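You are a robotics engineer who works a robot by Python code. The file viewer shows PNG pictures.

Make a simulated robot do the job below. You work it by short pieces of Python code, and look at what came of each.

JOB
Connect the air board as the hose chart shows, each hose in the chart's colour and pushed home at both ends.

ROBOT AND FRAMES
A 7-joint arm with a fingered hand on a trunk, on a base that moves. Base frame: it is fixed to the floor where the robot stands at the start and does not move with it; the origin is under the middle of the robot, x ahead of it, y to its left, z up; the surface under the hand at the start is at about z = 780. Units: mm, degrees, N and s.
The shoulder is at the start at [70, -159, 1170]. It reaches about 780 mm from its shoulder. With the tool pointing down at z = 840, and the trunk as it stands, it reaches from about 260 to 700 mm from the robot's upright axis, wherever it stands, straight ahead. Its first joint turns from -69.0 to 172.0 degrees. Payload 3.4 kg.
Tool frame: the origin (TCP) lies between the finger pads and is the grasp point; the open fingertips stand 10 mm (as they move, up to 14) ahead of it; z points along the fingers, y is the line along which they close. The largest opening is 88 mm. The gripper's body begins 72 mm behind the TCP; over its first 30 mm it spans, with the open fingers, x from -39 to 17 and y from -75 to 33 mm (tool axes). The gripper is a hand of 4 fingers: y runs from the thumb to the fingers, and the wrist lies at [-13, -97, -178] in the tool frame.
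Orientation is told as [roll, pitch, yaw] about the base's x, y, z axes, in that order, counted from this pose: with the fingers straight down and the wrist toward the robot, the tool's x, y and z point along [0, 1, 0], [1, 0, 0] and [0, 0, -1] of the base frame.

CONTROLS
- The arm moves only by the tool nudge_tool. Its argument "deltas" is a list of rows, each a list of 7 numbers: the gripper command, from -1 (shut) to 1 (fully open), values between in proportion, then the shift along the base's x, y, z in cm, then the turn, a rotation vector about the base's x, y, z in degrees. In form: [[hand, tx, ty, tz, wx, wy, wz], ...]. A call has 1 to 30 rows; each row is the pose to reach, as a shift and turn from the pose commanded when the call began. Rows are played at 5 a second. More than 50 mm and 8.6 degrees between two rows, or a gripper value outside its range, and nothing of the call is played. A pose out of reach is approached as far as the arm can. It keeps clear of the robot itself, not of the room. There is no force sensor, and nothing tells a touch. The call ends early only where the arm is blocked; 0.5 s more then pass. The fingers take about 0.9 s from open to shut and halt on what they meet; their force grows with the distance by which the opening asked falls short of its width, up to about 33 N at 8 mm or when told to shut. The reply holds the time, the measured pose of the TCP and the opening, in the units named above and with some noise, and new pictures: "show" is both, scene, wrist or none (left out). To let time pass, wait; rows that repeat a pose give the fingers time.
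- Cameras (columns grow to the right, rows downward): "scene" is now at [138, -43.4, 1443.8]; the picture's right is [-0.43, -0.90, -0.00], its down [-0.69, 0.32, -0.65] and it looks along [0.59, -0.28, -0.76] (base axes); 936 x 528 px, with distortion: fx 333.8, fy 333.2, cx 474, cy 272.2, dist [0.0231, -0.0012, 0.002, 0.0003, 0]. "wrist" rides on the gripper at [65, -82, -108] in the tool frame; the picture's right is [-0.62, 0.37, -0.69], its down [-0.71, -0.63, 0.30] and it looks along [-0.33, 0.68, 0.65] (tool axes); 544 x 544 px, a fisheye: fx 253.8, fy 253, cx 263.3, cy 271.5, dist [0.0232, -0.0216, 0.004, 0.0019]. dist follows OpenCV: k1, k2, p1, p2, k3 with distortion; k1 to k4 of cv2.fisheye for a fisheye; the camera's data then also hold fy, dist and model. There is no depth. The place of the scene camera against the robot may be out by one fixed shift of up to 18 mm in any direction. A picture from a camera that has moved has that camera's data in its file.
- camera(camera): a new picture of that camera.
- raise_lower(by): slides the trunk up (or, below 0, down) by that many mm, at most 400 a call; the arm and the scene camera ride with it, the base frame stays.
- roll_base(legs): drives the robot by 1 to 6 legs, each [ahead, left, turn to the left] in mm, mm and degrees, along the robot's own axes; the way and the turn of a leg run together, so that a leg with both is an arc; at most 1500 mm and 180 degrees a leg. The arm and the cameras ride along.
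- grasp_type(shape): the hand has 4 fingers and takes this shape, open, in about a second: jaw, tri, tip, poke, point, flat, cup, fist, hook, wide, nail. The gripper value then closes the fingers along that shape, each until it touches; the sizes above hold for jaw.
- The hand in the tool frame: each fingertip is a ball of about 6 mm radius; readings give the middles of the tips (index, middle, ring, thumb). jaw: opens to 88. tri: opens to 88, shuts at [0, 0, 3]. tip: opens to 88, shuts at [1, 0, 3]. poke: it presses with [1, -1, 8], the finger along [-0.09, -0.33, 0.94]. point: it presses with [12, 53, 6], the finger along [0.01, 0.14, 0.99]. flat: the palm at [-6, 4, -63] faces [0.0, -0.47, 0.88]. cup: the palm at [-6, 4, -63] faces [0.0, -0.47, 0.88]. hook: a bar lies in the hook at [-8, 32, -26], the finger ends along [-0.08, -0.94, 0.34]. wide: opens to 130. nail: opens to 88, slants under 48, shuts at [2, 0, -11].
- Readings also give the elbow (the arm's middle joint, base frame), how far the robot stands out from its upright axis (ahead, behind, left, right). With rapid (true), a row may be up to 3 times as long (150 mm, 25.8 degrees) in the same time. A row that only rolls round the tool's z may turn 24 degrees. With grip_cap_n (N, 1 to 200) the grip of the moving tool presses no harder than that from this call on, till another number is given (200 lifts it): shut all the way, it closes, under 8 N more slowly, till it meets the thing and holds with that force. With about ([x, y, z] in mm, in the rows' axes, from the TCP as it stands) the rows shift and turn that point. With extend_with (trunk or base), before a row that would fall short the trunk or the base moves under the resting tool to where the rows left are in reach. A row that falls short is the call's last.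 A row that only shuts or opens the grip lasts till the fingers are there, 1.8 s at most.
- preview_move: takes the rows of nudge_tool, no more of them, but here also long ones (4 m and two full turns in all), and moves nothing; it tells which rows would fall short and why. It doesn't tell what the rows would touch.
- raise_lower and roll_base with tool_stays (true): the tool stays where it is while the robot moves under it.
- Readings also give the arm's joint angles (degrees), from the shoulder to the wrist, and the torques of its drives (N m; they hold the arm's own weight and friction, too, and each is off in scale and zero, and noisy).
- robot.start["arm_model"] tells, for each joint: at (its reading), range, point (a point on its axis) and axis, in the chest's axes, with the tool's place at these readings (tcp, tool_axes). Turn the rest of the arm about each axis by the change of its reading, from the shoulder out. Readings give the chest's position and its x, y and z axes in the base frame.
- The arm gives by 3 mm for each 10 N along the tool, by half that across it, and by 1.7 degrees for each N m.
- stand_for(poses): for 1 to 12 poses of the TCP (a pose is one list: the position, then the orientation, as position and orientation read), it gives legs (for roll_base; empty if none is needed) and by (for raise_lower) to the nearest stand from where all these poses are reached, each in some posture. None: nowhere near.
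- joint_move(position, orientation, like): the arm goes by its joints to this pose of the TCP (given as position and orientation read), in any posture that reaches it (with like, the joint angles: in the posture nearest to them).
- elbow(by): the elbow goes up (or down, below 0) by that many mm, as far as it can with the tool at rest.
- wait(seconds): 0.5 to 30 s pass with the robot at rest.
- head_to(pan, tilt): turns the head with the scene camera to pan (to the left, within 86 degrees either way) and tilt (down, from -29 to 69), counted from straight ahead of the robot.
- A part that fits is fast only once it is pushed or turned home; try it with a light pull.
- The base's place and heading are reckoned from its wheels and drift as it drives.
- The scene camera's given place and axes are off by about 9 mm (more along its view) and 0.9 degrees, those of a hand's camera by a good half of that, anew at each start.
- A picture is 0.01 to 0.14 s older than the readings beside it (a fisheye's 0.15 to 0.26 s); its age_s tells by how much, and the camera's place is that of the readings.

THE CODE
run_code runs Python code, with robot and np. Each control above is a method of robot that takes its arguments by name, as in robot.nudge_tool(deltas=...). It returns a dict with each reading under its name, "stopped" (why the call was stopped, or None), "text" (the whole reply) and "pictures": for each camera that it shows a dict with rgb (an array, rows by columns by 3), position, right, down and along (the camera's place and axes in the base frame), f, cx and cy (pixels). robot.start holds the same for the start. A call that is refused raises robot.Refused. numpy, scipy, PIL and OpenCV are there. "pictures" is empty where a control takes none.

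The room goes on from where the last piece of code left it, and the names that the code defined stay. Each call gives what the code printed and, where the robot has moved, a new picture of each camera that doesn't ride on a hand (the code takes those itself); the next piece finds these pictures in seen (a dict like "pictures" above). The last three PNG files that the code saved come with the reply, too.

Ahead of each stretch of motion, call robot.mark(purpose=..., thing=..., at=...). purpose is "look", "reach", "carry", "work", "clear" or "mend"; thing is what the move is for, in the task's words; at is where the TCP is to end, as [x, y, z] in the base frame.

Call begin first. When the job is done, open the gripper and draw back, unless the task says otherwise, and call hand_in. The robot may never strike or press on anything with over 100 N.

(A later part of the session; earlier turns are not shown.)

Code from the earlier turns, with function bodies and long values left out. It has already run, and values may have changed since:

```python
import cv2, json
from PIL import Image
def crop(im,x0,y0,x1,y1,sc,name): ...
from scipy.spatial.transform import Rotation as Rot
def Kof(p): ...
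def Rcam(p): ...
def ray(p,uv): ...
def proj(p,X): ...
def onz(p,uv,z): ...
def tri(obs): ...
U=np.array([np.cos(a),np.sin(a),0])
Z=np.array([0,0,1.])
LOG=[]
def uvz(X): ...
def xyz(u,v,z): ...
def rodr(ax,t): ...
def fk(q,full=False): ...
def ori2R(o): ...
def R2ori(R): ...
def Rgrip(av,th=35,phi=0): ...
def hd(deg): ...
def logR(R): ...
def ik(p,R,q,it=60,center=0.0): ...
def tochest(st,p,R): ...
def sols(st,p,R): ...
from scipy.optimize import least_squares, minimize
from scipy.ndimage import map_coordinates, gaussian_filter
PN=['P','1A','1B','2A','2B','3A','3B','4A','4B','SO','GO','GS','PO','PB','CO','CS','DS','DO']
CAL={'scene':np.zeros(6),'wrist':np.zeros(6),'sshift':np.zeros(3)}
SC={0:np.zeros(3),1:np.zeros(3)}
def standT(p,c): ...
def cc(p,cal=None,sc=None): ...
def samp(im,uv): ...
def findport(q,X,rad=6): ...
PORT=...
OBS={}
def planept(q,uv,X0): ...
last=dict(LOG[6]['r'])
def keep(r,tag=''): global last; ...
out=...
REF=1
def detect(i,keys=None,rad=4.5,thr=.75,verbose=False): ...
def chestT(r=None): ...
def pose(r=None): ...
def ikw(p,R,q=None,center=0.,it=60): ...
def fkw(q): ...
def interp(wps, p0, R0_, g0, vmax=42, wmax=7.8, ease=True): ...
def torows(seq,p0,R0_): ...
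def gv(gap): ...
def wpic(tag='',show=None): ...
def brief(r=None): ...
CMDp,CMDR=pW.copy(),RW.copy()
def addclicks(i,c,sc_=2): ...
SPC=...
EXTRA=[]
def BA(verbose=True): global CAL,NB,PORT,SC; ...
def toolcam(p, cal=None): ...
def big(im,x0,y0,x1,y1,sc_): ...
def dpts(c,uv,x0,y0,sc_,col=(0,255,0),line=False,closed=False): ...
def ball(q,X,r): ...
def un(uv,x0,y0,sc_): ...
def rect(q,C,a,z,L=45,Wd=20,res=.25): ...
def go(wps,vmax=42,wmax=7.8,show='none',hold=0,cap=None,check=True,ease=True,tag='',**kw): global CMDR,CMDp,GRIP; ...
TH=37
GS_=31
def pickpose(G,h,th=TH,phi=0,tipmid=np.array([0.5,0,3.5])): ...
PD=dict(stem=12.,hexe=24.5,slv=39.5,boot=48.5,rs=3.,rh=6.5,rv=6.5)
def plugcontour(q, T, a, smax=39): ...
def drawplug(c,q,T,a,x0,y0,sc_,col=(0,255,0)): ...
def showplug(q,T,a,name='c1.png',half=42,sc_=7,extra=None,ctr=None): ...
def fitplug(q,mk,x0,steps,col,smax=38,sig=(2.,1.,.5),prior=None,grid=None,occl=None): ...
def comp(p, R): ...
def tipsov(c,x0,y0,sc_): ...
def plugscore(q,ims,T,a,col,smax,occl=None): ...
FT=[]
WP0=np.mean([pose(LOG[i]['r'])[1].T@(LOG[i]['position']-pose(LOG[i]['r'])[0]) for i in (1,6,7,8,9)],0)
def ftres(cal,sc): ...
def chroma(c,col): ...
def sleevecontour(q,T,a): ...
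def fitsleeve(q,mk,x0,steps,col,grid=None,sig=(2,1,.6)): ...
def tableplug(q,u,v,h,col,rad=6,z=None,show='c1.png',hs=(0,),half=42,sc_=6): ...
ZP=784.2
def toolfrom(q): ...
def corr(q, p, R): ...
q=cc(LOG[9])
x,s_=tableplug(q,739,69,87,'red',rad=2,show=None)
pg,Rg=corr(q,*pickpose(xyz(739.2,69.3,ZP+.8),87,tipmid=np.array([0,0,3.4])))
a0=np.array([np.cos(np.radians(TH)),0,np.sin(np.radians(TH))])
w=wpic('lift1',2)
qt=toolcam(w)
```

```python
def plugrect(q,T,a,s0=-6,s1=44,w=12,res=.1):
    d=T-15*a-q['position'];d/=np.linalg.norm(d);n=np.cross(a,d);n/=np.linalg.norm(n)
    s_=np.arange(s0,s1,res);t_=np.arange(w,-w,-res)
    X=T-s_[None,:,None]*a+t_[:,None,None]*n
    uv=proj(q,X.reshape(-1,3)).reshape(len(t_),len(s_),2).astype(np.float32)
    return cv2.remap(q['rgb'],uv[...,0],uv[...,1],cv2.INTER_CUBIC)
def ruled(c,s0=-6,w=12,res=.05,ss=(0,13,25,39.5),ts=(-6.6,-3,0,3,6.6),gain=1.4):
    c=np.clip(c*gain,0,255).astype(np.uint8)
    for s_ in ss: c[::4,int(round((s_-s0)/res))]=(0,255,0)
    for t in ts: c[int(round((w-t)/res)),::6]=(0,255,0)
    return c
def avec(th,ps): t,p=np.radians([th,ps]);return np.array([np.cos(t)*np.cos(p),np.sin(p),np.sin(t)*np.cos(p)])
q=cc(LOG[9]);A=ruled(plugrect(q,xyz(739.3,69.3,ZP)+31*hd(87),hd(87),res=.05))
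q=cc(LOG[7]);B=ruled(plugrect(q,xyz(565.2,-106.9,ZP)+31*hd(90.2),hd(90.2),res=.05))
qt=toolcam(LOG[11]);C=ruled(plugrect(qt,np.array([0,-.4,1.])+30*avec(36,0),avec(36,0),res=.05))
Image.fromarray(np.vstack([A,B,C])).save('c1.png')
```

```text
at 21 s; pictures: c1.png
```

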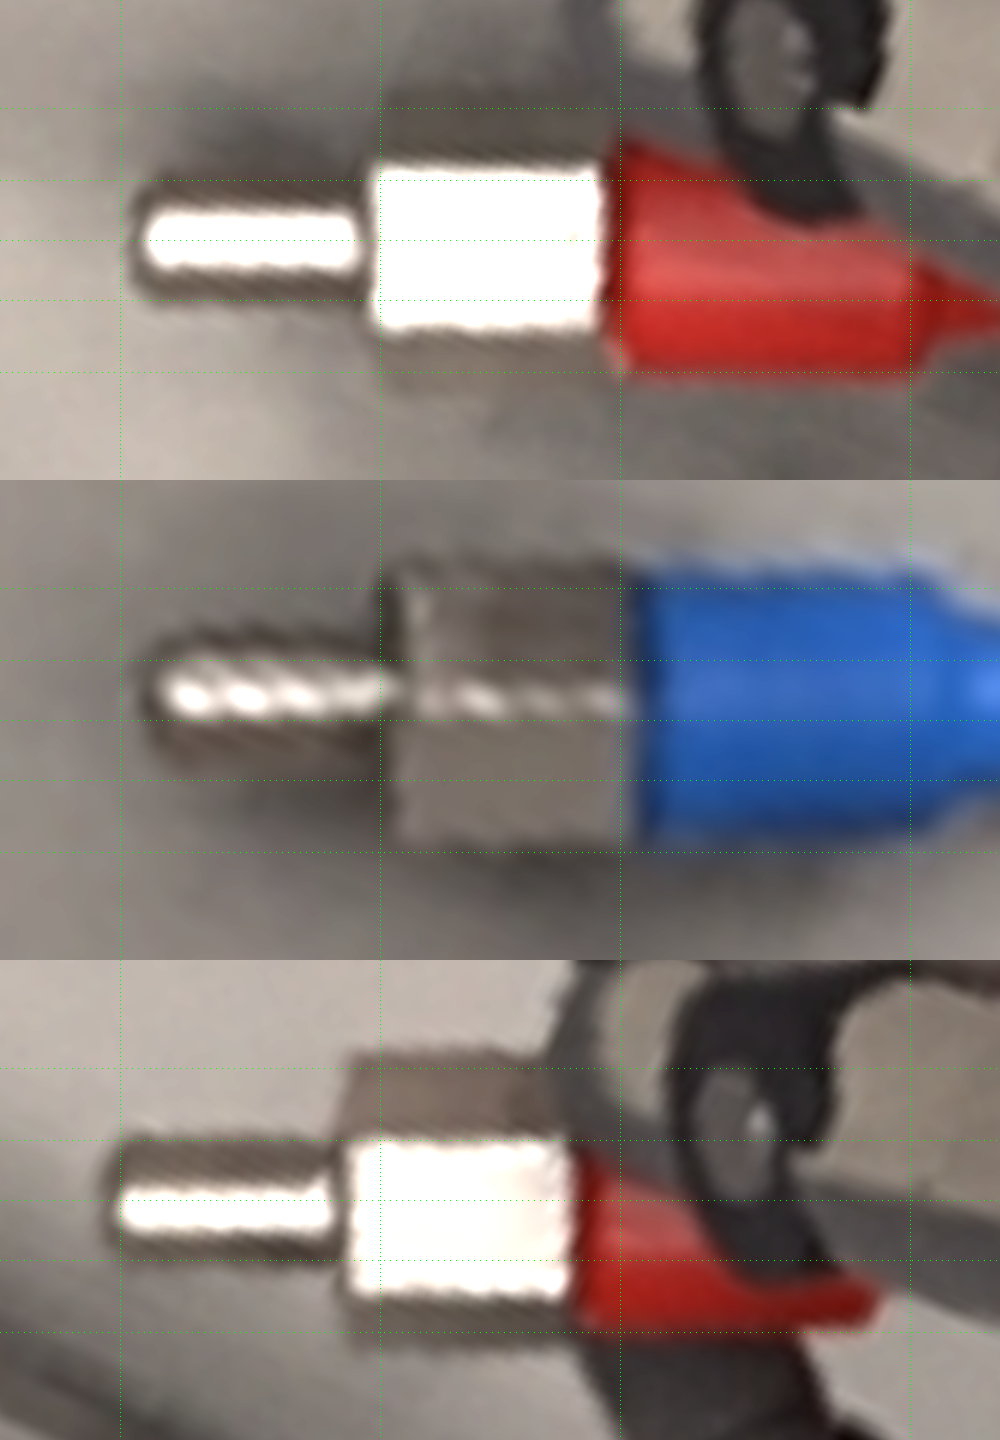

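```python
PD.update(stem=12.,hexe=24.,slv=40.,rs=3.2,rh=7.2,rv=6.85)
from scipy.ndimage import gaussian_filter1d as g1
def inhand(w,col,Y0=None,th0=36.,z0=2.,s0=30.,show='c1.png',pol=1,fix=None):
    # plug in the tool frame, its axis taken to lie in the plane y=Y0
    qt=toolcam(w);ft=np.array(w['r']['fingertips']);Y0=(ft[0,1]+ft[3,1])/2+YB if Y0 is None else Y0
    a=avec(th0,0);T=np.array([0,Y0,z0])+s0*a;res=.1;W=14;S0=-10
    def hit(X):
        d=X-qt['position'];return qt['position']+d*(Y0-qt['position'][1])/d[1]
    for it in range(4):
        c=plugrect(qt,T,a,S0,48,W,res).astype(np.float32);t_=np.arange(W,-W,-res);s_=np.arange(S0,48,res)
        L=np.log(c.mean(-1)+20);C=chroma(c,col);sl=lambda a_,b_:slice(int((a_-S0)/res),int((b_-S0)/res));tl=lambda a_,b_:slice(int((W-b_)/res),int((W-a_)/res))
        def pair(s1,s2,r0,r1,rng_):
            g=g1(L[:,sl(s1,s2)].mean(1),3,order=1)*pol;best=[]
            for r in np.arange(r0,r1+.01,.05):
                tt=np.arange(-rng_,rng_,.05);up=-np.interp(tt+r,t_[::-1],g[::-1]);dn=np.interp(tt-r,t_[::-1],g[::-1])
                v=np.sqrt(np.maximum(up,0)*np.maximum(dn,0));j=v.argmax();best.append((v[j],tt[j],r))
            return max(best)
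        rg=6 if it==0 else 1.5
        v1,t1,r1=pair(3,9,2.9,3.6,rg);v2,t2,r2=pair(14,19,6.3,7.9,rg)
        g=g1(C[:,sl(27,35)].mean(1),3,order=1);m=np.abs(t_+PD['rv']-t2)<2.5;t3=t_[m][g[m].argmin()]+PD['rv']
        g=g1(np.minimum(L,np.median(L[tl(t1-2,t1+2),sl(-9,-6)]))[tl(t1-2.6,t1+2.6)].mean(0) if pol>0 else L[tl(t1-2.6,t1+2.6)].mean(0),3,order=1)*pol;m=np.abs(s_)<(7 if it==0 else 2);stip=s_[m][g[m].argmin()]
        g=g1(C[tl(t3-6,t3-3)].mean(0),3,order=1);m=np.abs(s_-24)<(7 if it==0 else 2.5);sj=s_[m][g[m].argmax()]
        g=g1(C[tl(t3-6.3,t3-5.3)].mean(0),3,order=1);m=np.abs(s_-sj-16)<3;se=s_[m][g[m].argmin()]
        k=np.polyfit([6,16.5,31],[t1,t2,t3],1,w=[1,.7,.8])
        d=T-15*a-qt['position'];n=np.cross(a,d);n/=np.linalg.norm(n);st=(stip+sj-24)/2
        A_=hit(T-st*a+np.polyval(k,st)*n);B_=hit(T-(st+30)*a+np.polyval(k,st+30)*n);T=A_;a=(A_-B_)/np.linalg.norm(A_-B_)
    th=np.degrees(np.arctan2(a[2],a[0]));mid=(ft[0]+ft[3])/2
    with np.printoptions(precision=2): print('T',T,'th %.1f'%th,'grip s %.1f'%((T-mid)@a),'above pinch %.1f'%((T-mid)@np.array([a[2],0,-a[0]])),'t',np.array([t1,t2,t3]),'r',np.array([r1,r2]),'s',np.array([stip,sj,se]),'len %.2f'%(sj-stip),'contrast',np.array([v1,v2])*100)
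    if show: Image.fromarray(ruled(plugrect(qt,T,a,res=.07,w=10),w=10,res=.07,ss=(0,12,24,40),ts=(-6.85,-3.2,3.2,6.85))).save(show)
    return T,a
YB=0.4
Tt,at=inhand(LOG[11],'red')
def plugpose(k,off,T,a,phi=0,dv=0,dz=0):
    # tool pose that puts the plug's tip off mm before port k, along the board's normal
    y=np.array([0,1.,0]);y=y-a*(a@y);y/=np.linalg.norm(y);Bt=np.array([a,y,np.cross(a,y)]).T
    yr=np.cross(NB,Z);Bw=rodr(NB,np.radians(phi))@np.array([NB,yr,np.cross(NB,yr)]).T
    R=Bw@Bt.T;return PORT[k]-off*NB-dv*yr+dz*Z-R@T,R
def pnp(w,keys=None,verbose=True,rad=4.5):
    detect(w['id'],keys,rad=rad);q=cc(w);ks=[k for (j,k) in OBS if j==w['id']]
    if not ks: print('no ports');return q
    X=np.array([PORT[k] for k in ks]);uv=np.array([OBS[(w['id'],k)] for k in ks])
    def mk(x):
        R=Rot.from_rotvec(np.radians(x[3:])).as_matrix()@Rcam(q);o=dict(q);o.update(position=q['position']+x[:3],right=R[:,0],down=R[:,1],along=R[:,2]);return o
    o=least_squares(lambda x:np.r_[(proj(mk(x),X)-uv).ravel()/.2,x[:3]/2.,x[3:]/.2],np.zeros(6),loss='soft_l1',f_scale=2)
    if verbose:
        with np.printoptions(precision=2): print('pnp',ks,'d',uvz(o.x[:3]),o.x[3:],'rms %.2f'%np.sqrt((o.fun[:-6]**2).mean()*.04))
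    return mk(o.x)
pnp(LOG[11]);BA()
p1,R1=plugpose('4B',14,Tt,at)
r=go([(xyz(670,-250,915),Rgrip(hd(15),TH)),(p1-25*NB+8*Z,R1),(p1,R1)],vmax=38,hold=1);brief()
w=wpic('4B stand',2);q=pnp(w);Tt,at=inhand(w,'red')
```

```text
T [25.03  0.   19.59] th 35.1 grip s 29.4 above pinch -0.3 t [ 0.   -0.05  0.05] r [3.2  7.55] s [ 0.1 23.8 38.6] len 23.70 contrast [3.78 3.33]
pnp ['P', '1A', '1B', '2A', 'SO', 'GO', 'GS', 'PO', 'PB', 'DS', 'DO'] d [0.37 3.66 0.04] [ 0.    0.13 -0.07] rms 0.07
cal {'scene': array([  2.28,  -7.59, -16.55,   0.57,  -0.57,  -0.4 ]), 'wrist': array([-4.41,  6.81, -2.11,  0.66,  0.24,  0.24]), 'sshift': array([ 1.38,  3.2 , -7.92])} 
sd [2.53 1.99 2.73 0.06 0.05 0.07 0.39 0.49 0.86 0.06 0.06 0.06 1.32 2.47 3.33] 
SC {1: array([0., 0., 0.]), 0: array([ 2.76,  0.08, -0.2 ])} port sd [0.61 0.47 0.89] [0.77 0.57 0.91] P [789.89 -53.81 852.06] 4B [ 792.94 -356.66  852.29]
{0: (18, 0.05), 1: (15, 0.5), 2: (16, 0.18), 3: (16, 0.18), 4: (15, 0.4), 5: (18, 0.07), 6: (18, 0.37), 7: (7, 0.65), 8: (1, 0.63), 9: (2, 0.43), 11: (11, 0.22)}
t 24.1 stopped None uvz [ 747.6 -358.1  854.8] ori [35.3, 0.2, -105.3] gap 5.3 q [117.5, 39.6, 26.5, 97.2, 52.9, 61.4, -4.6]
pnp ['3A', '3B', '4A', '4B', 'CO', 'CS'] d [ 0.37 -0.68  1.39] [ 0.01 -0.01 -0.18] rms 0.05
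T [26.33 -0.95 17.74] th 29.1 grip s 28.3 above pinch -0.5 t [-0.05  0.1  -0.05] r [3.35 7.7 ] s [ 0.1 24.  38.8] len 23.90 contrast [3.71 4.14]
at 24 s; pictures: scene, w0.png, c1.png
```

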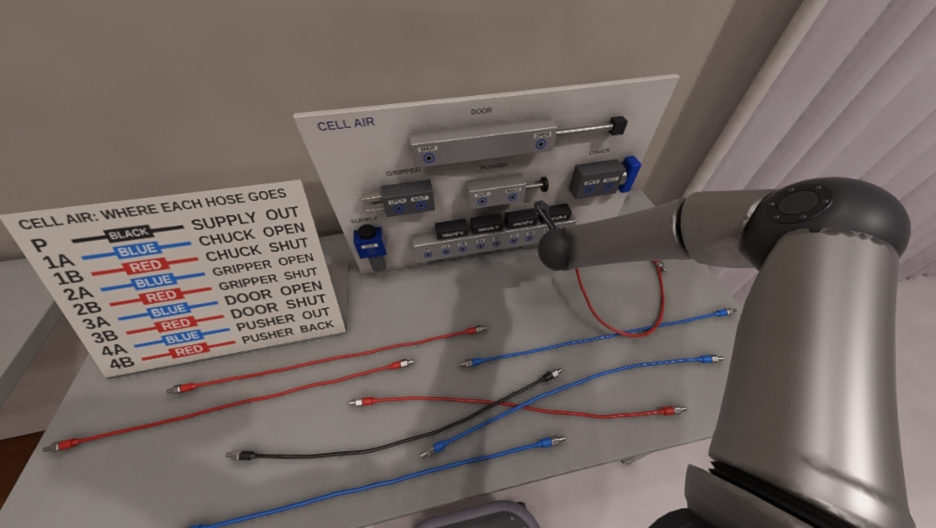

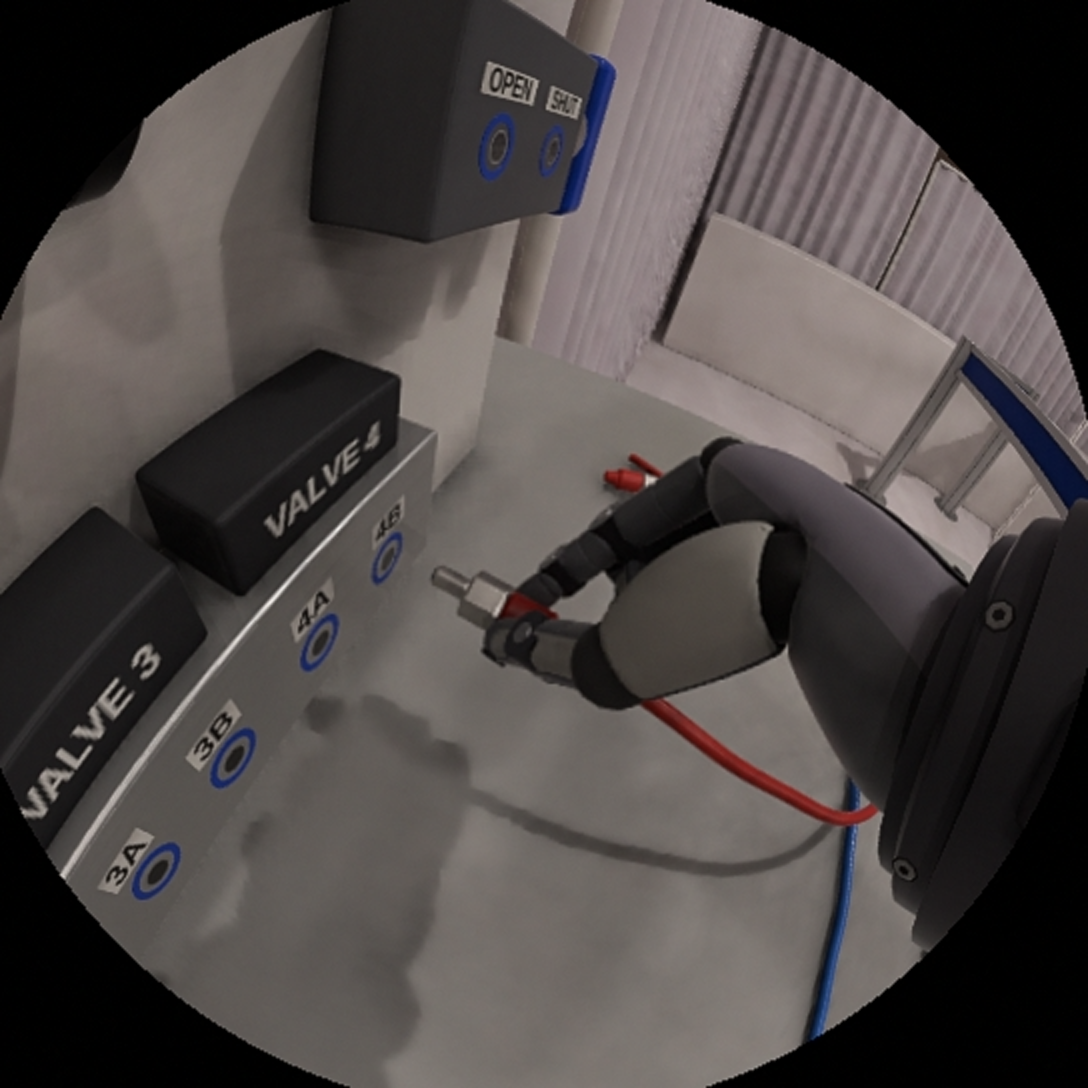

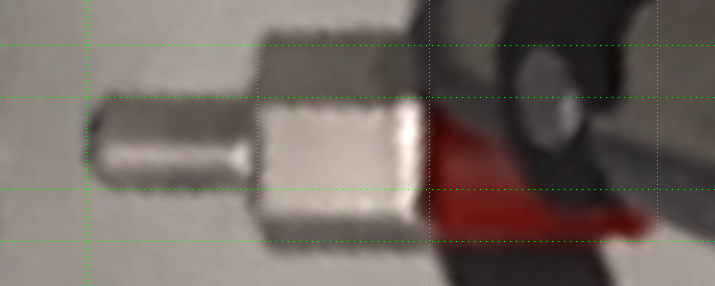

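```python
print(last['fingertips'],LOG[11]['r']['fingertips'])
A=big(LOG[12]['rgb'],285,205,365,265,8);B=big(seen['scene']['rgb'],610,240,690,300,8)
Image.fromarray(np.clip(np.hstack([A,B])*1.4,0,255).astype(np.uint8)).save('c1.png')
A=big(LOG[11]['rgb'],205,270,305,350,6);B=big(LOG[12]['rgb'],205,270,305,350,6)
Image.fromarray(np.clip(np.hstack([A,B])*1.4,0,255).astype(np.uint8)).save('c2.png')
```

```text
[[1.4, 8.3, 4.3], [-7.6, -2.4, -49.8], [-20.8, -2.4, -55.6], [2.2, -11.0, 2.8]] [[1.4, 9.2, 2.8], [-7.6, -2.4, -49.8], [-20.8, -2.4, -55.6], [0.8, -10.0, 2.1]]
at 24 s; pictures: c1.png, c2.png
```

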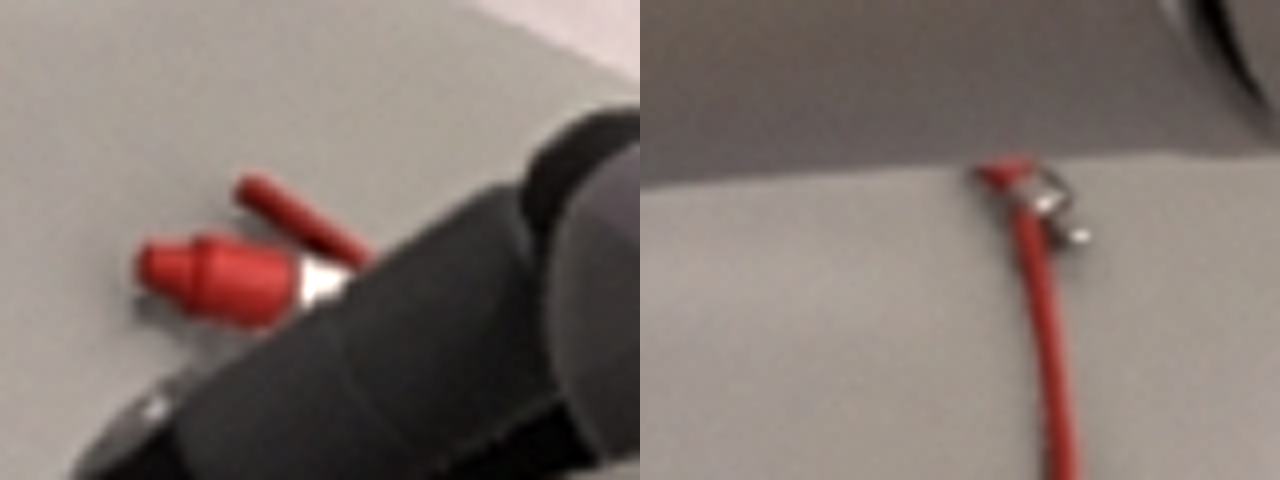

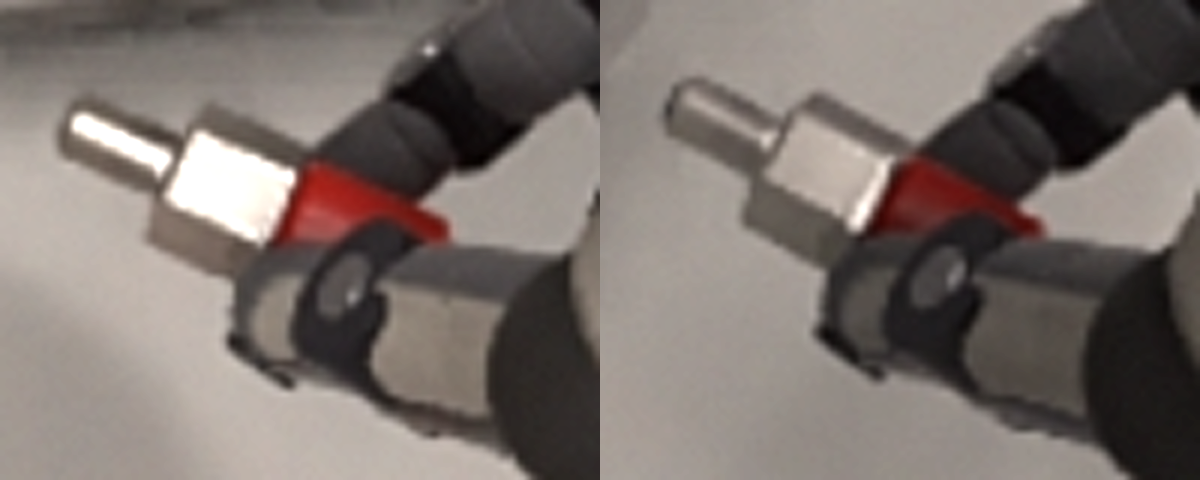

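```python
r=keep(robot.wait(seconds=0.6));print(last['fingertips'])
w=wpic('4B stand b');r=keep(robot.camera(camera='scene'),'4B stand b');sp=LOG[-1]
A=big(w['rgb'],285,205,365,265,8);B=big(sp['rgb'],610,240,690,300,8)
Image.fromarray(np.clip(np.hstack([A,B])*1.4,0,255).astype(np.uint8)).save('c1.png')
qw=cc(LOG[12]);qs=cc(sp)
print('junction',[(uvz(X),e) for X,e in [tri([(qw,(322,240)),(qs,(657.5,262.5))])]])
print('boot,junction on table',uvz(onz(qw,[(302,237.2),(322,240)],788)),'hose end',uvz(onz(qw,[(315.5,228),(330,236.5)],785)))
print('scene: tip,hex,sleeve',uvz(onz(qs,[(664.5,269),(660,264.5),(655,261)],788)),'hose',uvz(onz(qs,[(657.3,266),(662,299)],785)))
Tt,at=inhand(w,'red',show=None)
```

```text
[[1.7, 9.4, 3.6], [-7.6, -2.4, -49.8], [-21.1, -2.4, -55.1], [1.6, -11.0, 2.3]]
junction [(array([ 724.2, -589. ,  763.4]), np.float64(6.684316825500559))]
boot,junction on table [[ 748.2 -529.5  788. ]
 [ 723.5 -541.9  788. ]] hose end [[ 737.4 -566.8  785. ]
 [ 714.7 -562.1  785. ]]
scene: tip,hex,sleeve [[ 692.6 -580.6  788. ]
 [ 706.9 -577.9  788. ]
 [ 718.9 -572.3  788. ]] hose [[ 706.  -572.   785. ]
 [ 620.1 -532.6  785. ]]
T [25.04 -0.4  20.09] th 31.0 grip s 28.9 above pinch -2.6 t [ 0.    0.15 -0.05] r [3.4  7.85] s [-0.3 24.3 39.7] len 24.60 contrast [3.31 2.71]
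at 26 s; pictures: scene, c1.png
```

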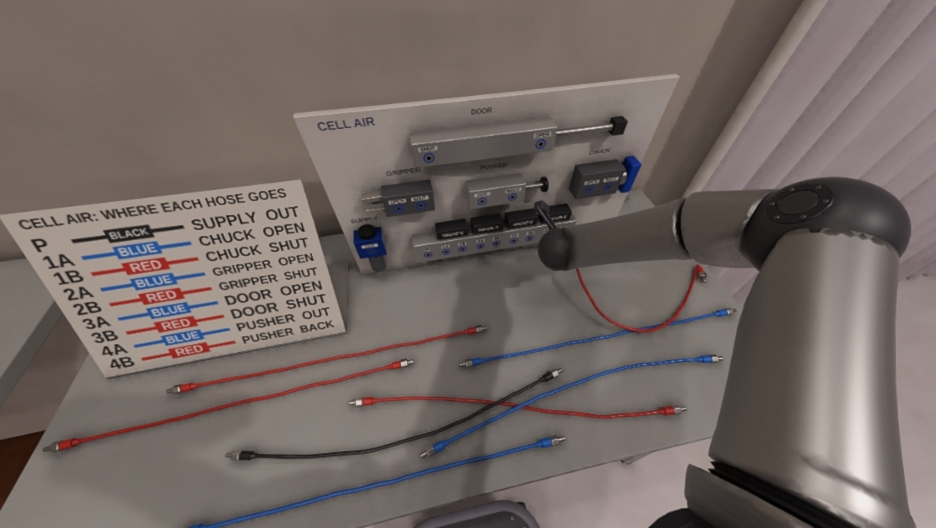

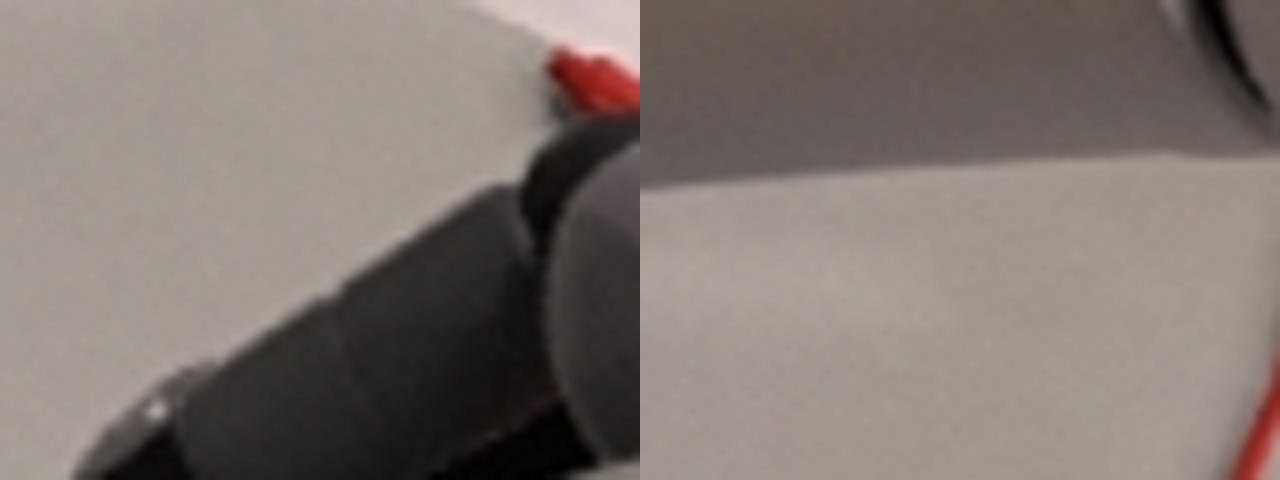

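```python
fr=[];fw=[]
for n in range(4):
    sp=robot.camera(camera='scene')['pictures']['scene'];wp=robot.camera(camera='wrist')['pictures']['wrist']
    fr.append(big(sp['rgb'],660,240,740,320,4));fw.append(big(wp['rgb'],320,180,400,260,4))
    if n<3: r=keep(robot.wait(seconds=0.5));print(last['clock'],last['fingertips'][0],last['fingertips'][3],last['finger_gap'])
Image.fromarray(np.clip(np.vstack([np.hstack(fr),np.hstack(fw)])*1.4,0,255).astype(np.uint8)).save('c1.png')
```

```text
26.0 [1.7, 9.4, 3.6] [1.6, -11.0, 2.3] 8.3
26.5 [1.7, 9.4, 3.6] [1.6, -11.0, 2.3] 8.3
27.1 [1.7, 9.4, 3.6] [1.6, -11.0, 2.3] 8.3
at 27 s; pictures: scene, c1.png
```

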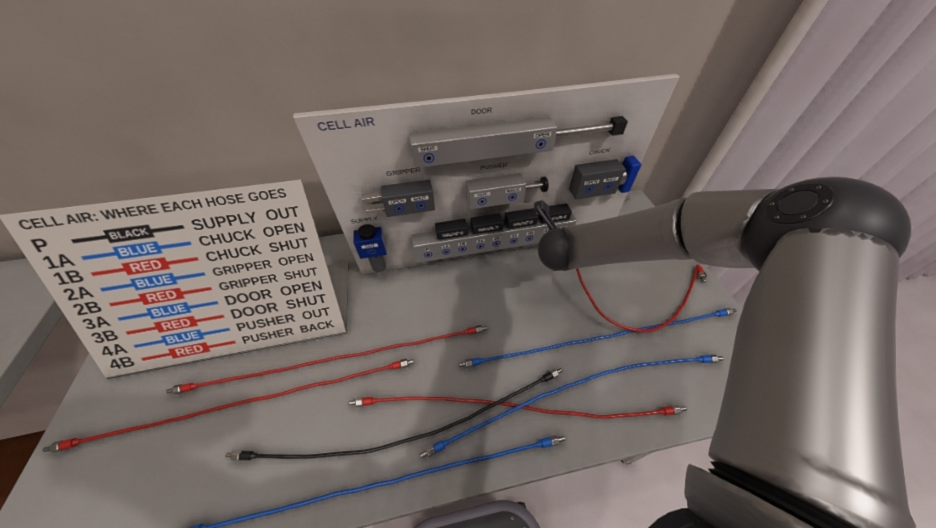

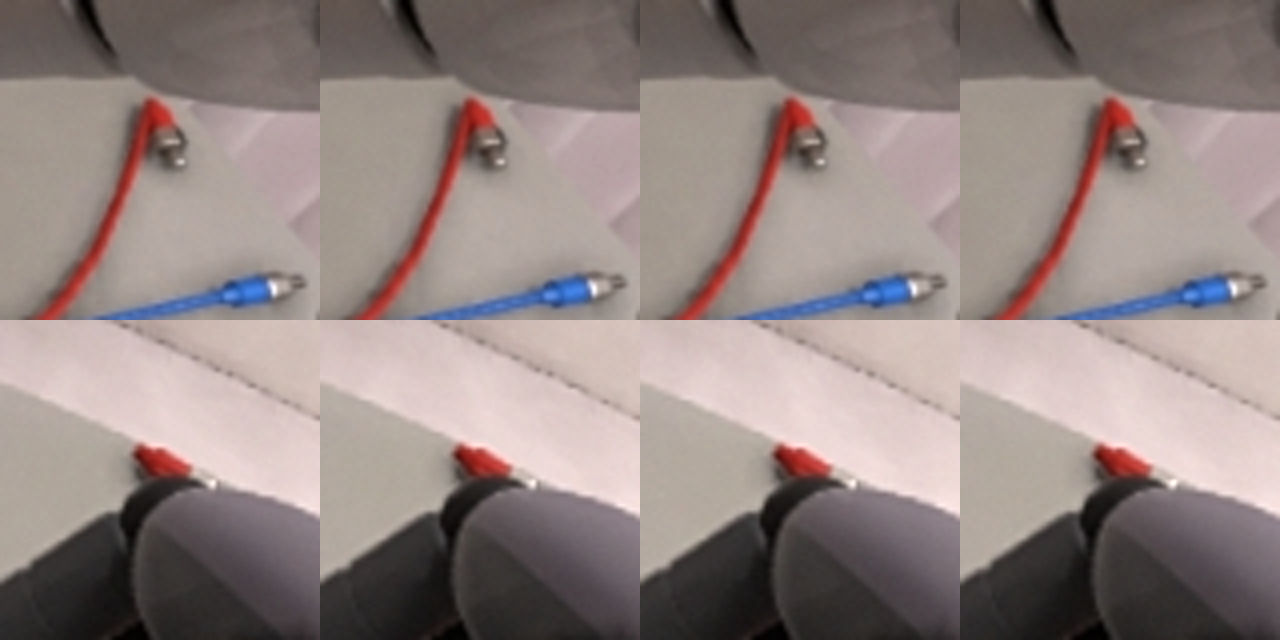

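```python
import inspect
PSIG=1.3
def BA(verbose=True):
    global CAL,SC,PORT,NB
    sts=[k for k in SC if k!=REF];ids=sorted({i for i,k in OBS})
    grp={i:([k for (j,k) in OBS if j==i]) for i in ids};uvs={i:np.array([OBS[(i,k)] for k in grp[i]]) for i in ids}
    # per-picture pose noise is marginalised through a whitening matrix
    Wm={}
    for i in ids:
        q=cc(LOG[i]);X=np.array([PORT[k] for k in grp[i]]);b=proj(q,X).ravel();J=[]
        for j in range(6):
            o=dict(q)
            if j<3: o['position']=q['position']+np.eye(3)[j]*PSIG
            else:
                R=rodr(np.eye(3)[j-3],np.radians(.12))@Rcam(q);o.update(right=R[:,0],down=R[:,1],along=R[:,2])
            J.append(proj(o,X).ravel()-b)
        J=np.array(J).T;Wm[i]=np.linalg.inv(np.linalg.cholesky(J@J.T+.12**2*np.eye(len(b))))
    def unpack(x):
        cal={'scene':x[:6],'wrist':x[6:12],'sshift':x[12:15]};sc={REF:np.zeros(3)}
        for n,k in enumerate(sts): sc[k]=x[15+3*n:18+3*n]
        o=15+3*len(sts);port={k:x[o+3*n:o+3*n+3] for n,k in enumerate(PN)}
        return cal,sc,port
    def res(x,det=False):
        cal,sc,port=unpack(x);out=[];dd={}
        for i in ids:
            q=cc(LOG[i],cal,sc);X=np.array([port[k] for k in grp[i]]);e=Wm[i]@(proj(q,X)-uvs[i]).ravel();dd[i]=e;out.append(e)
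        if det: return dd
        out+= [cal['scene'][:3]/[6,6,9],cal['scene'][3:]/.7,cal['wrist'][:3]/[3,3,5],cal['wrist'][3:]/.5,cal['sshift']/10]
        for k in sts: out.append(sc[k]/[10,10,1])
        M=np.array([port[k] for k in PN]);out.append((M[:9,2]-M[:9,2].mean())/.1)
        nrm=np.cross(Z,(M[8]-M[0])/np.linalg.norm(M[8]-M[0]))
        out.append(((M-M.mean(0))@nrm)/.15)
        for a,b,d in SPC:
            e=port[a]-port[b];out.append(np.array([e[2],np.linalg.norm(e)-d])/.1)
        for f in EXTRA: out.append(f(cal,sc))
        return np.concatenate(out)
    x0=np.concatenate([CAL['scene'],CAL['wrist'],CAL['sshift']]+[SC[k] for k in sts]+[PORT[k] for k in PN])
    o=least_squares(res,x0,loss='soft_l1',f_scale=2.5,x_scale='jac',max_nfev=15)
    CAL,SC,PORT=unpack(o.x)
    d=PORT['4B']-PORT['P'];NB=np.cross(Z,d);NB/=np.linalg.norm(NB)
    sd=np.sqrt(np.diag(np.linalg.inv(o.jac.T@o.jac)))
    if verbose:
        with np.printoptions(precision=2):
            print('cal',CAL,'\nsd',sd[6:12],'SC',SC,'port sd',sd[-54:-51],'P',uvz(PORT['P']),'4B',uvz(PORT['4B']))
            dd=res(o.x,True);print({i:(len(e)//2,round(float(np.sqrt((e**2).mean())),1)) for i,e in dd.items()})
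w=wpic('4B stand c');detect(w['id']);BA()
def gauge(w,k,T,a,name='c2.png',q=None):
    q=q or pnp(w);p,R=toolfrom(q);Tw=p+R@T;aw=R@a;yr=np.cross(NB,Z);e=Tw-PORT[k]
    print('tip to port %s: before face %.1f, left %.1f, up %.1f; axis left %.1f deg, up %.1f deg'%(k,-e@NB,-e@yr,e[2],-np.degrees(aw@yr),np.degrees(aw[2])))
    if name:
        def ex(c,x0,y0,sc_):
            t=np.linspace(0,2*np.pi,30)[:,None];dpts(c,proj(q,PORT[k]+3.4*(np.cos(t)*yr+np.sin(t)*Z)),x0,y0,sc_,(255,255,0),line=True)
            dpts(c,proj(q,PORT[k]-np.linspace(0,45,5)[:,None]*NB),x0,y0,sc_,(255,255,0),line=True)
        showplug(q,Tw,aw,name=name,half=50,sc_=5,extra=ex,ctr=Tw-6*aw)
    return q
Tt,at=inhand(w,'red');q=gauge(w,'4B',Tt,at)
```

```text
cal {'scene': array([  2.89,  -4.4 , -13.16,   0.58,  -0.57,  -0.27]), 'wrist': array([-4.48,  5.57,  1.08,  0.57,  0.26,  0.4 ]), 'sshift': array([ 4.59,  3.66, -4.66])} 
sd [0.41 0.52 1.25 0.08 0.08 0.09] SC {1: array([0., 0., 0.]), 0: array([ 1.04, -0.69, -0.16])} port sd [0.83 0.81 1.14] P [792.64 -54.18 849.96] 4B [ 795.1  -357.51  849.99]
{0: (18, 0.4), 1: (15, 2.6), 2: (16, 0.4), 3: (16, 0.4), 4: (15, 0.7), 5: (18, 0.4), 6: (18, 0.4), 7: (7, 0.6), 8: (1, 0.6), 9: (2, 0.2), 11: (11, 0.5), 12: (6, 0.5), 15: (6, 0.6)}
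T [26.56 -0.4  17.86] th 28.7 grip s 29.0 above pinch -1.1 t [ 0.    0.   -0.05] r [3.3 7.7] s [ 0.2 23.8 38.7] len 23.60 contrast [3.3  2.82]
pnp ['3A', '3B', '4A', '4B', 'CO', 'CS'] d [1.57 1.57 0.71] [ 0.03  0.02 -0.03] rms 0.02
tip to port 4B: before face 16.3, left 1.6, up 4.1; axis left 0.2 deg, up 6.4 deg
at 27 s; pictures: c1.png, c2.png
```

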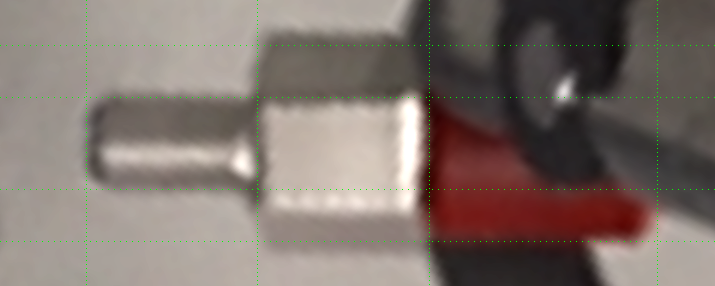

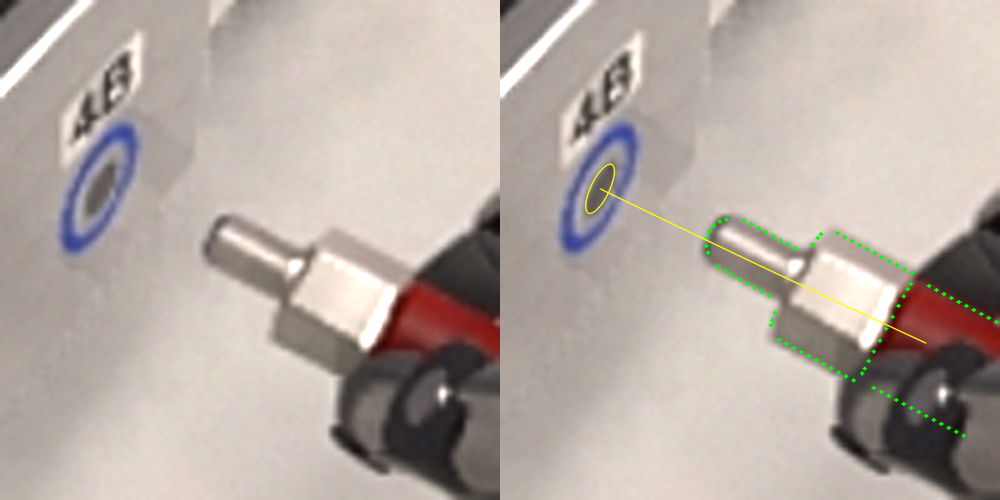

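```python
dd=[(k,proj(cc(LOG[1]),PORT[k])[0]-OBS[(1,k)]) for (j,k) in OBS if j==1]
m=np.median([d for k,d in dd],0)
for k,d in dd:
    if np.linalg.norm(d-m)>.6: OBS.pop((1,k));print('drop',k)
p1,R1=corr(q,*plugpose('4B',4,Tt,at))
r=go([(p1,R1)],vmax=8,wmax=4,hold=1);brief();print(last['fingertips'])
w=wpic('4B near');Tt,at=inhand(w,'red',show=None);q=gauge(w,'4B',Tt,at)
```

```text
drop CS
t 27.9 stopped None uvz [ 759.  -359.3  852.8] ori [28.4, -0.1, -105.8] gap 8.3 q [115.9, 36.2, 28.2, 89.5, 63.9, 60.8, -16.6]
[[1.7, 9.4, 3.6], [-7.6, -2.4, -49.8], [-21.1, -2.4, -55.1], [1.6, -11.0, 2.3]]
T [26.45 -0.4  17.72] th 28.9 grip s 28.9 above pinch -0.9 t [0.   0.   0.05] r [3.3 7.7] s [ 0.2 23.9 38.7] len 23.70 contrast [4.47 2.67]
pnp ['CO'] d [ 1.12  0.31 -0.63] [ 0.01 -0.    0.02] rms 0.00
tip to port 4B: before face 4.9, left -0.4, up -0.3; axis left -0.2 deg, up -0.3 deg
at 28 s; pictures: scene, c2.png
```

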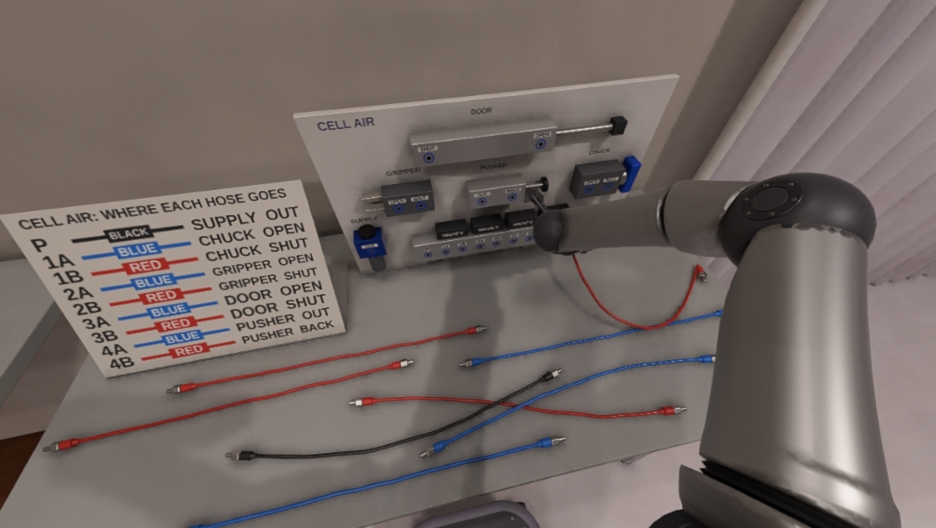

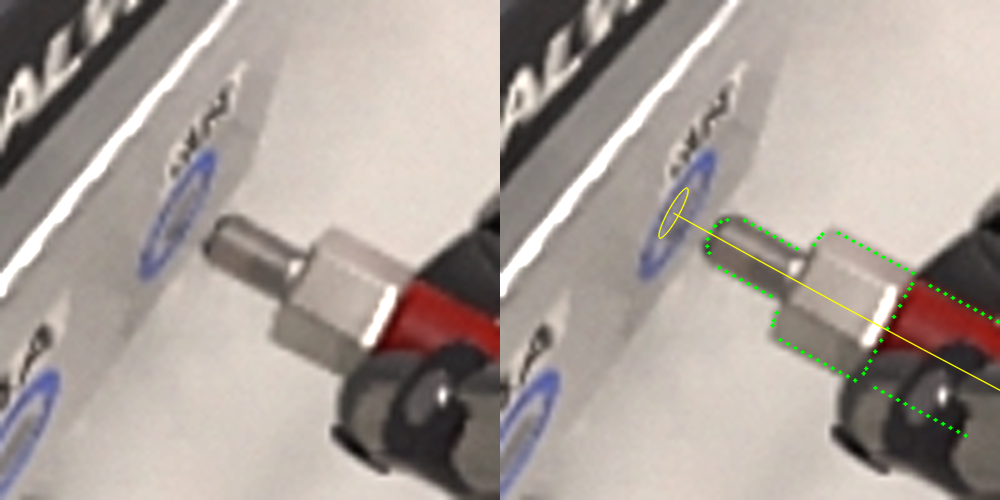

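```python
def detect(i,keys=None,rad=4.5,thr=.75,verbose=False):
    q=cc(LOG[i]);n=0;H,W=q['rgb'].shape[:2];out=[]
    for k in keys or PN:
        X=PORT[k];d=X-q['position'];dn=d/np.linalg.norm(d)
        if dn@U<.11 or dn@q['along']<.3: continue
        uv=proj(q,X)[0]
        if not(10<uv[0]<W-10 and 10<uv[1]<H-10): continue
        if q['cam']=='wrist' and np.hypot(uv[0]-272,uv[1]-272)>262: continue
        uv2,sco,o=findport(q,X,min(12,rad/max(dn@U,.35)*.7 if dn@U<.7 else rad));out.append('%s %.2f (%.1f,%.1f)'%(k,sco,*o))
        if sco>thr and np.linalg.norm(uv2-uv)<(rad+2)*q['f']/np.linalg.norm(d): OBS[(i,k)]=uv2;n+=1
        else: OBS.pop((i,k),None)
    if verbose: print(i,' | '.join(out))
    return n
detect(w['id'],verbose=True);q=gauge(w,'4B',Tt,at,name=None)
robot.mark(purpose='work',thing='push the red hose into port 4B',at=list(PORT['4B']-17*NB))
p1,R1=corr(q,*plugpose('4B',2,Tt,at));p2=p1+7*NB
tq0=np.array(last['joint torques'])
r=go([(p1,R1),(p2,R1)],vmax=3,hold=1);brief();print(last['fingertips'],uvz(np.array(last['position'])-CMDp),np.array(last['joint torques'])-tq0)
w=wpic('4B in');q=gauge(w,'4B',Tt,at)
```

```text
16 3A 0.89 (1.5,-10.0) | 3B 0.87 (-1.3,-9.0) | 4A 0.75 (-4.0,-7.9) | 4B 0.59 (-10.6,-1.1) | CO 0.86 (-5.0,0.4) | CS 0.64 (-6.0,-6.6)
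pnp ['CO', '3A', '3B', '4A'] d [ 1.72  0.26 -0.4 ] [ 0.11 -0.27 -0.24] rms 0.04
tip to port 4B: before face 4.2, left -0.2, up -0.2; axis left -0.4 deg, up -0.1 deg
t 29.5 stopped None uvz [ 766.5 -357.9  852.1] ori [28.3, -0.4, -105.4] gap 6.8 q [114.8, 35.3, 28.7, 87.1, 64.8, 60.1, -18.1]
[[1.5, 9.9, 3.2], [-7.2, -1.7, -49.0], [-21.1, -2.4, -55.1], [-0.4, -8.5, 1.3]] [-2.4  0.5 -1.5] [ 1.6 -1.2  1.8 -1.4 -1.  -1.   0.2]
pnp ['3B', 'CO'] d [ 0.65 -0.08 -1.37] [0.02 0.01 0.02] rms 0.00
tip to port 4B: before face -1.8, left -0.4, up -0.4; axis left 0.2 deg, up -0.6 deg
at 29 s; pictures: scene, c2.png
```

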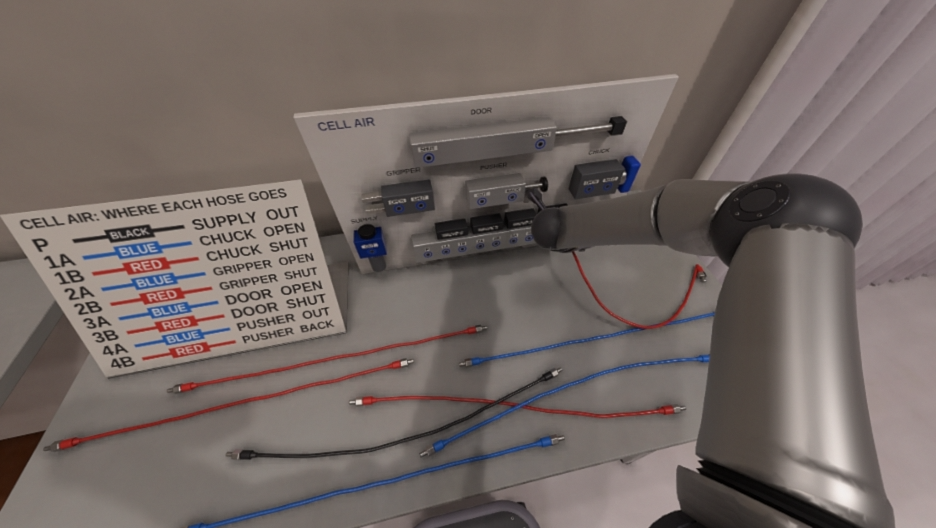

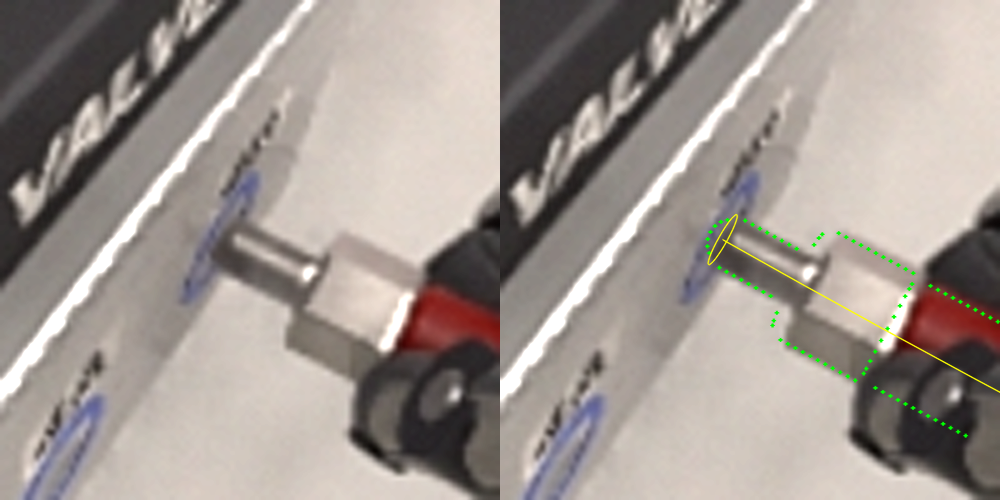

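```python
q9=pnp(LOG[9]);q8=pnp(LOG[8]);q7=pnp(LOG[7]);q11=pnp(LOG[11]);q6=pnp(LOG[6]);q1=pnp(LOG[1]);q5=pnp(LOG[5]);q2=pnp(LOG[2])
ZP=787
for nm,u_,v_,h_,col,qs in [('b1L',565,-108,90,'blue',(q7,q11,q6,q1,q5,q2)),('r2R',630,-117,-90,'red',(q7,q11,q6,q1,q5,q2)),('r1L',738,69,87,'red',(q7,q5,q2,q1)),('r3R',588,35,-88,'red',(q7,q11,q1,q5,q2))]:
    ob=[]
    for q in qs:
        x,s_=tableplug(q,u_,v_,h_,col,show=None);ob.append((q,proj(q,xyz(x[0],x[1],ZP))[0]))
    X,e=tri(ob);print(nm,uvz(X),round(e,2))
def meas(q,T,a,col,pol=1):
    res=.1;W=14;S0=-10
    c=plugrect(q,T,a,S0,48,W,res).astype(np.float32);t_=np.arange(W,-W,-res);s_=np.arange(S0,48,res)
    L=np.log(c.mean(-1)+20);C=chroma(c,col);tl=lambda a_,b_:slice(int((W-b_)/res),int((W-a_)/res))
    return s_,L[tl(-2.6,2.6)].mean(0),L[tl(4.2,6.2)].mean(0),L[tl(-6.2,-4.2)].mean(0),C[tl(-6,-3.5)].mean(0)
import matplotlib;matplotlib.use('Agg');import matplotlib.pyplot as plt
fig,ax=plt.subplots(3,1,figsize=(12,9))
items=[]
for nm,q in (('8',q8),('9',q9)):
    items.append((nm,q,None))
out=[]
for nm,q,_ in items:
    x,s_=tableplug(q,738,69,87,'red',show=None,rad=2);print(nm,x,uvz(toolfrom(q)[0]));T=xyz(x[0],x[1],ZP)+31*hd(87);out.append((nm,meas(q,T,hd(87),'red'),plugrect(q,T,hd(87),res=.07,w=10)))
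for i in (11,15,16):
    T,a=inhand(LOG[i],'red',show=None);out.append((str(i),meas(toolcam(LOG[i]),T,a,'red'),plugrect(toolcam(LOG[i]),T,a,res=.07,w=10)))
for nm,m,_ in out:
    g=g1(m[4],3,order=1);j=np.abs(m[0]-24)<4;sj=m[0][j][g[j].argmax()]
    ax[0].plot(m[0]-sj+24,m[1],label=nm);ax[1].plot(m[0]-sj+24,m[3]);ax[2].plot(m[0]-sj+24,m[4])
ax[0].legend();ax[0].set_xlim(-4,6);ax[1].set_xlim(8,28);ax[2].set_xlim(20,44)
for a_ in ax:a_.grid()
plt.tight_layout();plt.savefig('c1.png',dpi=80);plt.close()
```

```text
pnp ['P', 'SO'] d [-0.21 -0.45  0.28] [ 0.   -0.   -0.02] rms 0.00
pnp ['SO'] d [-0.05 -1.07 -0.36] [-0.01  0.01 -0.03] rms 0.00
pnp ['DS', 'GO', 'GS', 'SO', 'P', 'PO', 'PB'] d [ 0.16 -1.57  0.36] [-0.   -0.01  0.01] rms 0.06
pnp ['P', '1A', '1B', '2A', 'SO', 'GO', 'GS', 'PO', 'PB', 'DS', 'DO'] d [-0.21  1.37 -0.09] [-0.03  0.06 -0.  ] rms 0.05
pnp ['P', '1A', '1B', '2A', '2B', '3A', '3B', '4A', '4B', 'SO', 'GO', 'GS', 'PO', 'PB', 'CO', 'CS', 'DS', 'DO'] d [-1.41 -1.15 -0.15] [-0.06 -0.03  0.05] rms 0.04
pnp ['DS', 'DO', 'GO', 'PO', 'PB', 'P', '1A', '1B', '2A', '2B', '3A', '3B', '4A', '4B', 'CS'] d [ 0.55 -0.41 -0.55] [0.09 0.08 0.08] rms 0.34
pnp ['P', '1A', '1B', '2A', '2B', '3A', '3B', '4A', 'SO', 'GO', 'GS', 'DS', 'DO', '4B', 'PO', 'PB', 'CO', 'CS'] d [-0.76  0.09  0.33] [ 0.01  0.02 -0.02] rms 0.05
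pnp ['P', '1A', '1B', '2A', '2B', '3A', '3B', '4A', '4B', 'SO', 'GO', 'GS', 'PO', 'PB', 'CO', 'CS'] d [ 1.05  0.13 -0.34] [ 0.04 -0.08  0.05] rms 0.04
b1L [ 562.4 -110.4  784.9] 0.98
r2R [ 628.3 -117.2  785.5] 0.92
r1L [739.1  67.2 784.5] 0.74
r3R [586.2  35.9 785.5] 0.55
Traceback (most recent call last):
  File "code33", line 14, in <module>
    import matplotlib;matplotlib.use('Agg');import matplotlib.pyplot as plt
    ^^^^^^^^^^^^^^^^^
ModuleNotFoundError: No module named 'matplotlib'
at 29 s; pictures: none, as the robot has not moved
```

```python
ZP=785.5
out=[]
for nm,q in (('8',q8),('9',q9)):
    x,s_=tableplug(q,738,69,87,'red',show=None,rad=2);print(nm,x,uvz(toolfrom(q)[0]));T=xyz(x[0],x[1],ZP)+31*hd(87);out.append((nm,q,T,hd(87)))
for i in (11,15,16):
    T,a=inhand(LOG[i],'red',show=None);out.append((str(i),toolcam(LOG[i]),T,a))
ims=[]
for nm,q,T,a in out:
    s_,Ls,Lh1,Lh2,C=meas(q,T,a,'red')
    def ext(y,lo,hi,sg): g=g1(y,3,order=1)*sg;j=(s_>lo)&(s_<hi);return s_[j][g[j].argmax()]
    sj=ext(C,20,28,1);print(nm,'tip %.1f shoulder %.1f junction %.1f end %.1f'%(ext(Ls,-3,2,-1)-sj+24,ext(Lh2,9,14,-1)-sj+24,24,ext(C,36,43,-1)-sj+24),'dist %.1f'%np.linalg.norm(T-12*a-q['position']))
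    ims.append(ruled(plugrect(q,T-(sj-24)*a,a,res=.05,w=9),w=9,ss=(0,12,24,40),ts=(-7.5,-3.2,3.2,7.5)))
Image.fromarray(np.vstack([ims[1],ims[2],ims[4]])).save('c1.png')
```

```text
8 [737.4  67.7  87.6] [733.1  52.5 821.2]
9 [737.9  67.7  89. ] [743.3  67.1 792.6]
T [24.75  0.   20.37] th 35.6 grip s 29.7 above pinch -0.8 t [0.   0.   0.05] r [3.3 7.7] s [-0.2 24.1 39.2] len 24.30 contrast [3.74 3.24]
T [26.56 -0.4  17.86] th 28.7 grip s 29.0 above pinch -1.1 t [ 0.    0.   -0.05] r [3.3 7.7] s [ 0.2 23.8 38.7] len 23.60 contrast [3.3  2.82]
T [26.45 -0.4  17.72] th 28.9 grip s 28.9 above pinch -0.9 t [0.   0.   0.05] r [3.3 7.7] s [ 0.2 23.9 38.7] len 23.70 contrast [4.47 2.67]
8 tip -0.3 shoulder 12.5 junction 24.0 end 40.6 dist 185.1
9 tip -0.2 shoulder 13.8 junction 24.0 end 40.0 dist 152.9
11 tip -0.5 shoulder 11.4 junction 24.0 end 39.1 dist 151.9
15 tip 0.3 shoulder 11.5 junction 24.0 end 38.9 dist 150.4
16 tip 0.2 shoulder 11.4 junction 24.0 end 38.9 dist 150.2
at 29 s; pictures: c1.png
```

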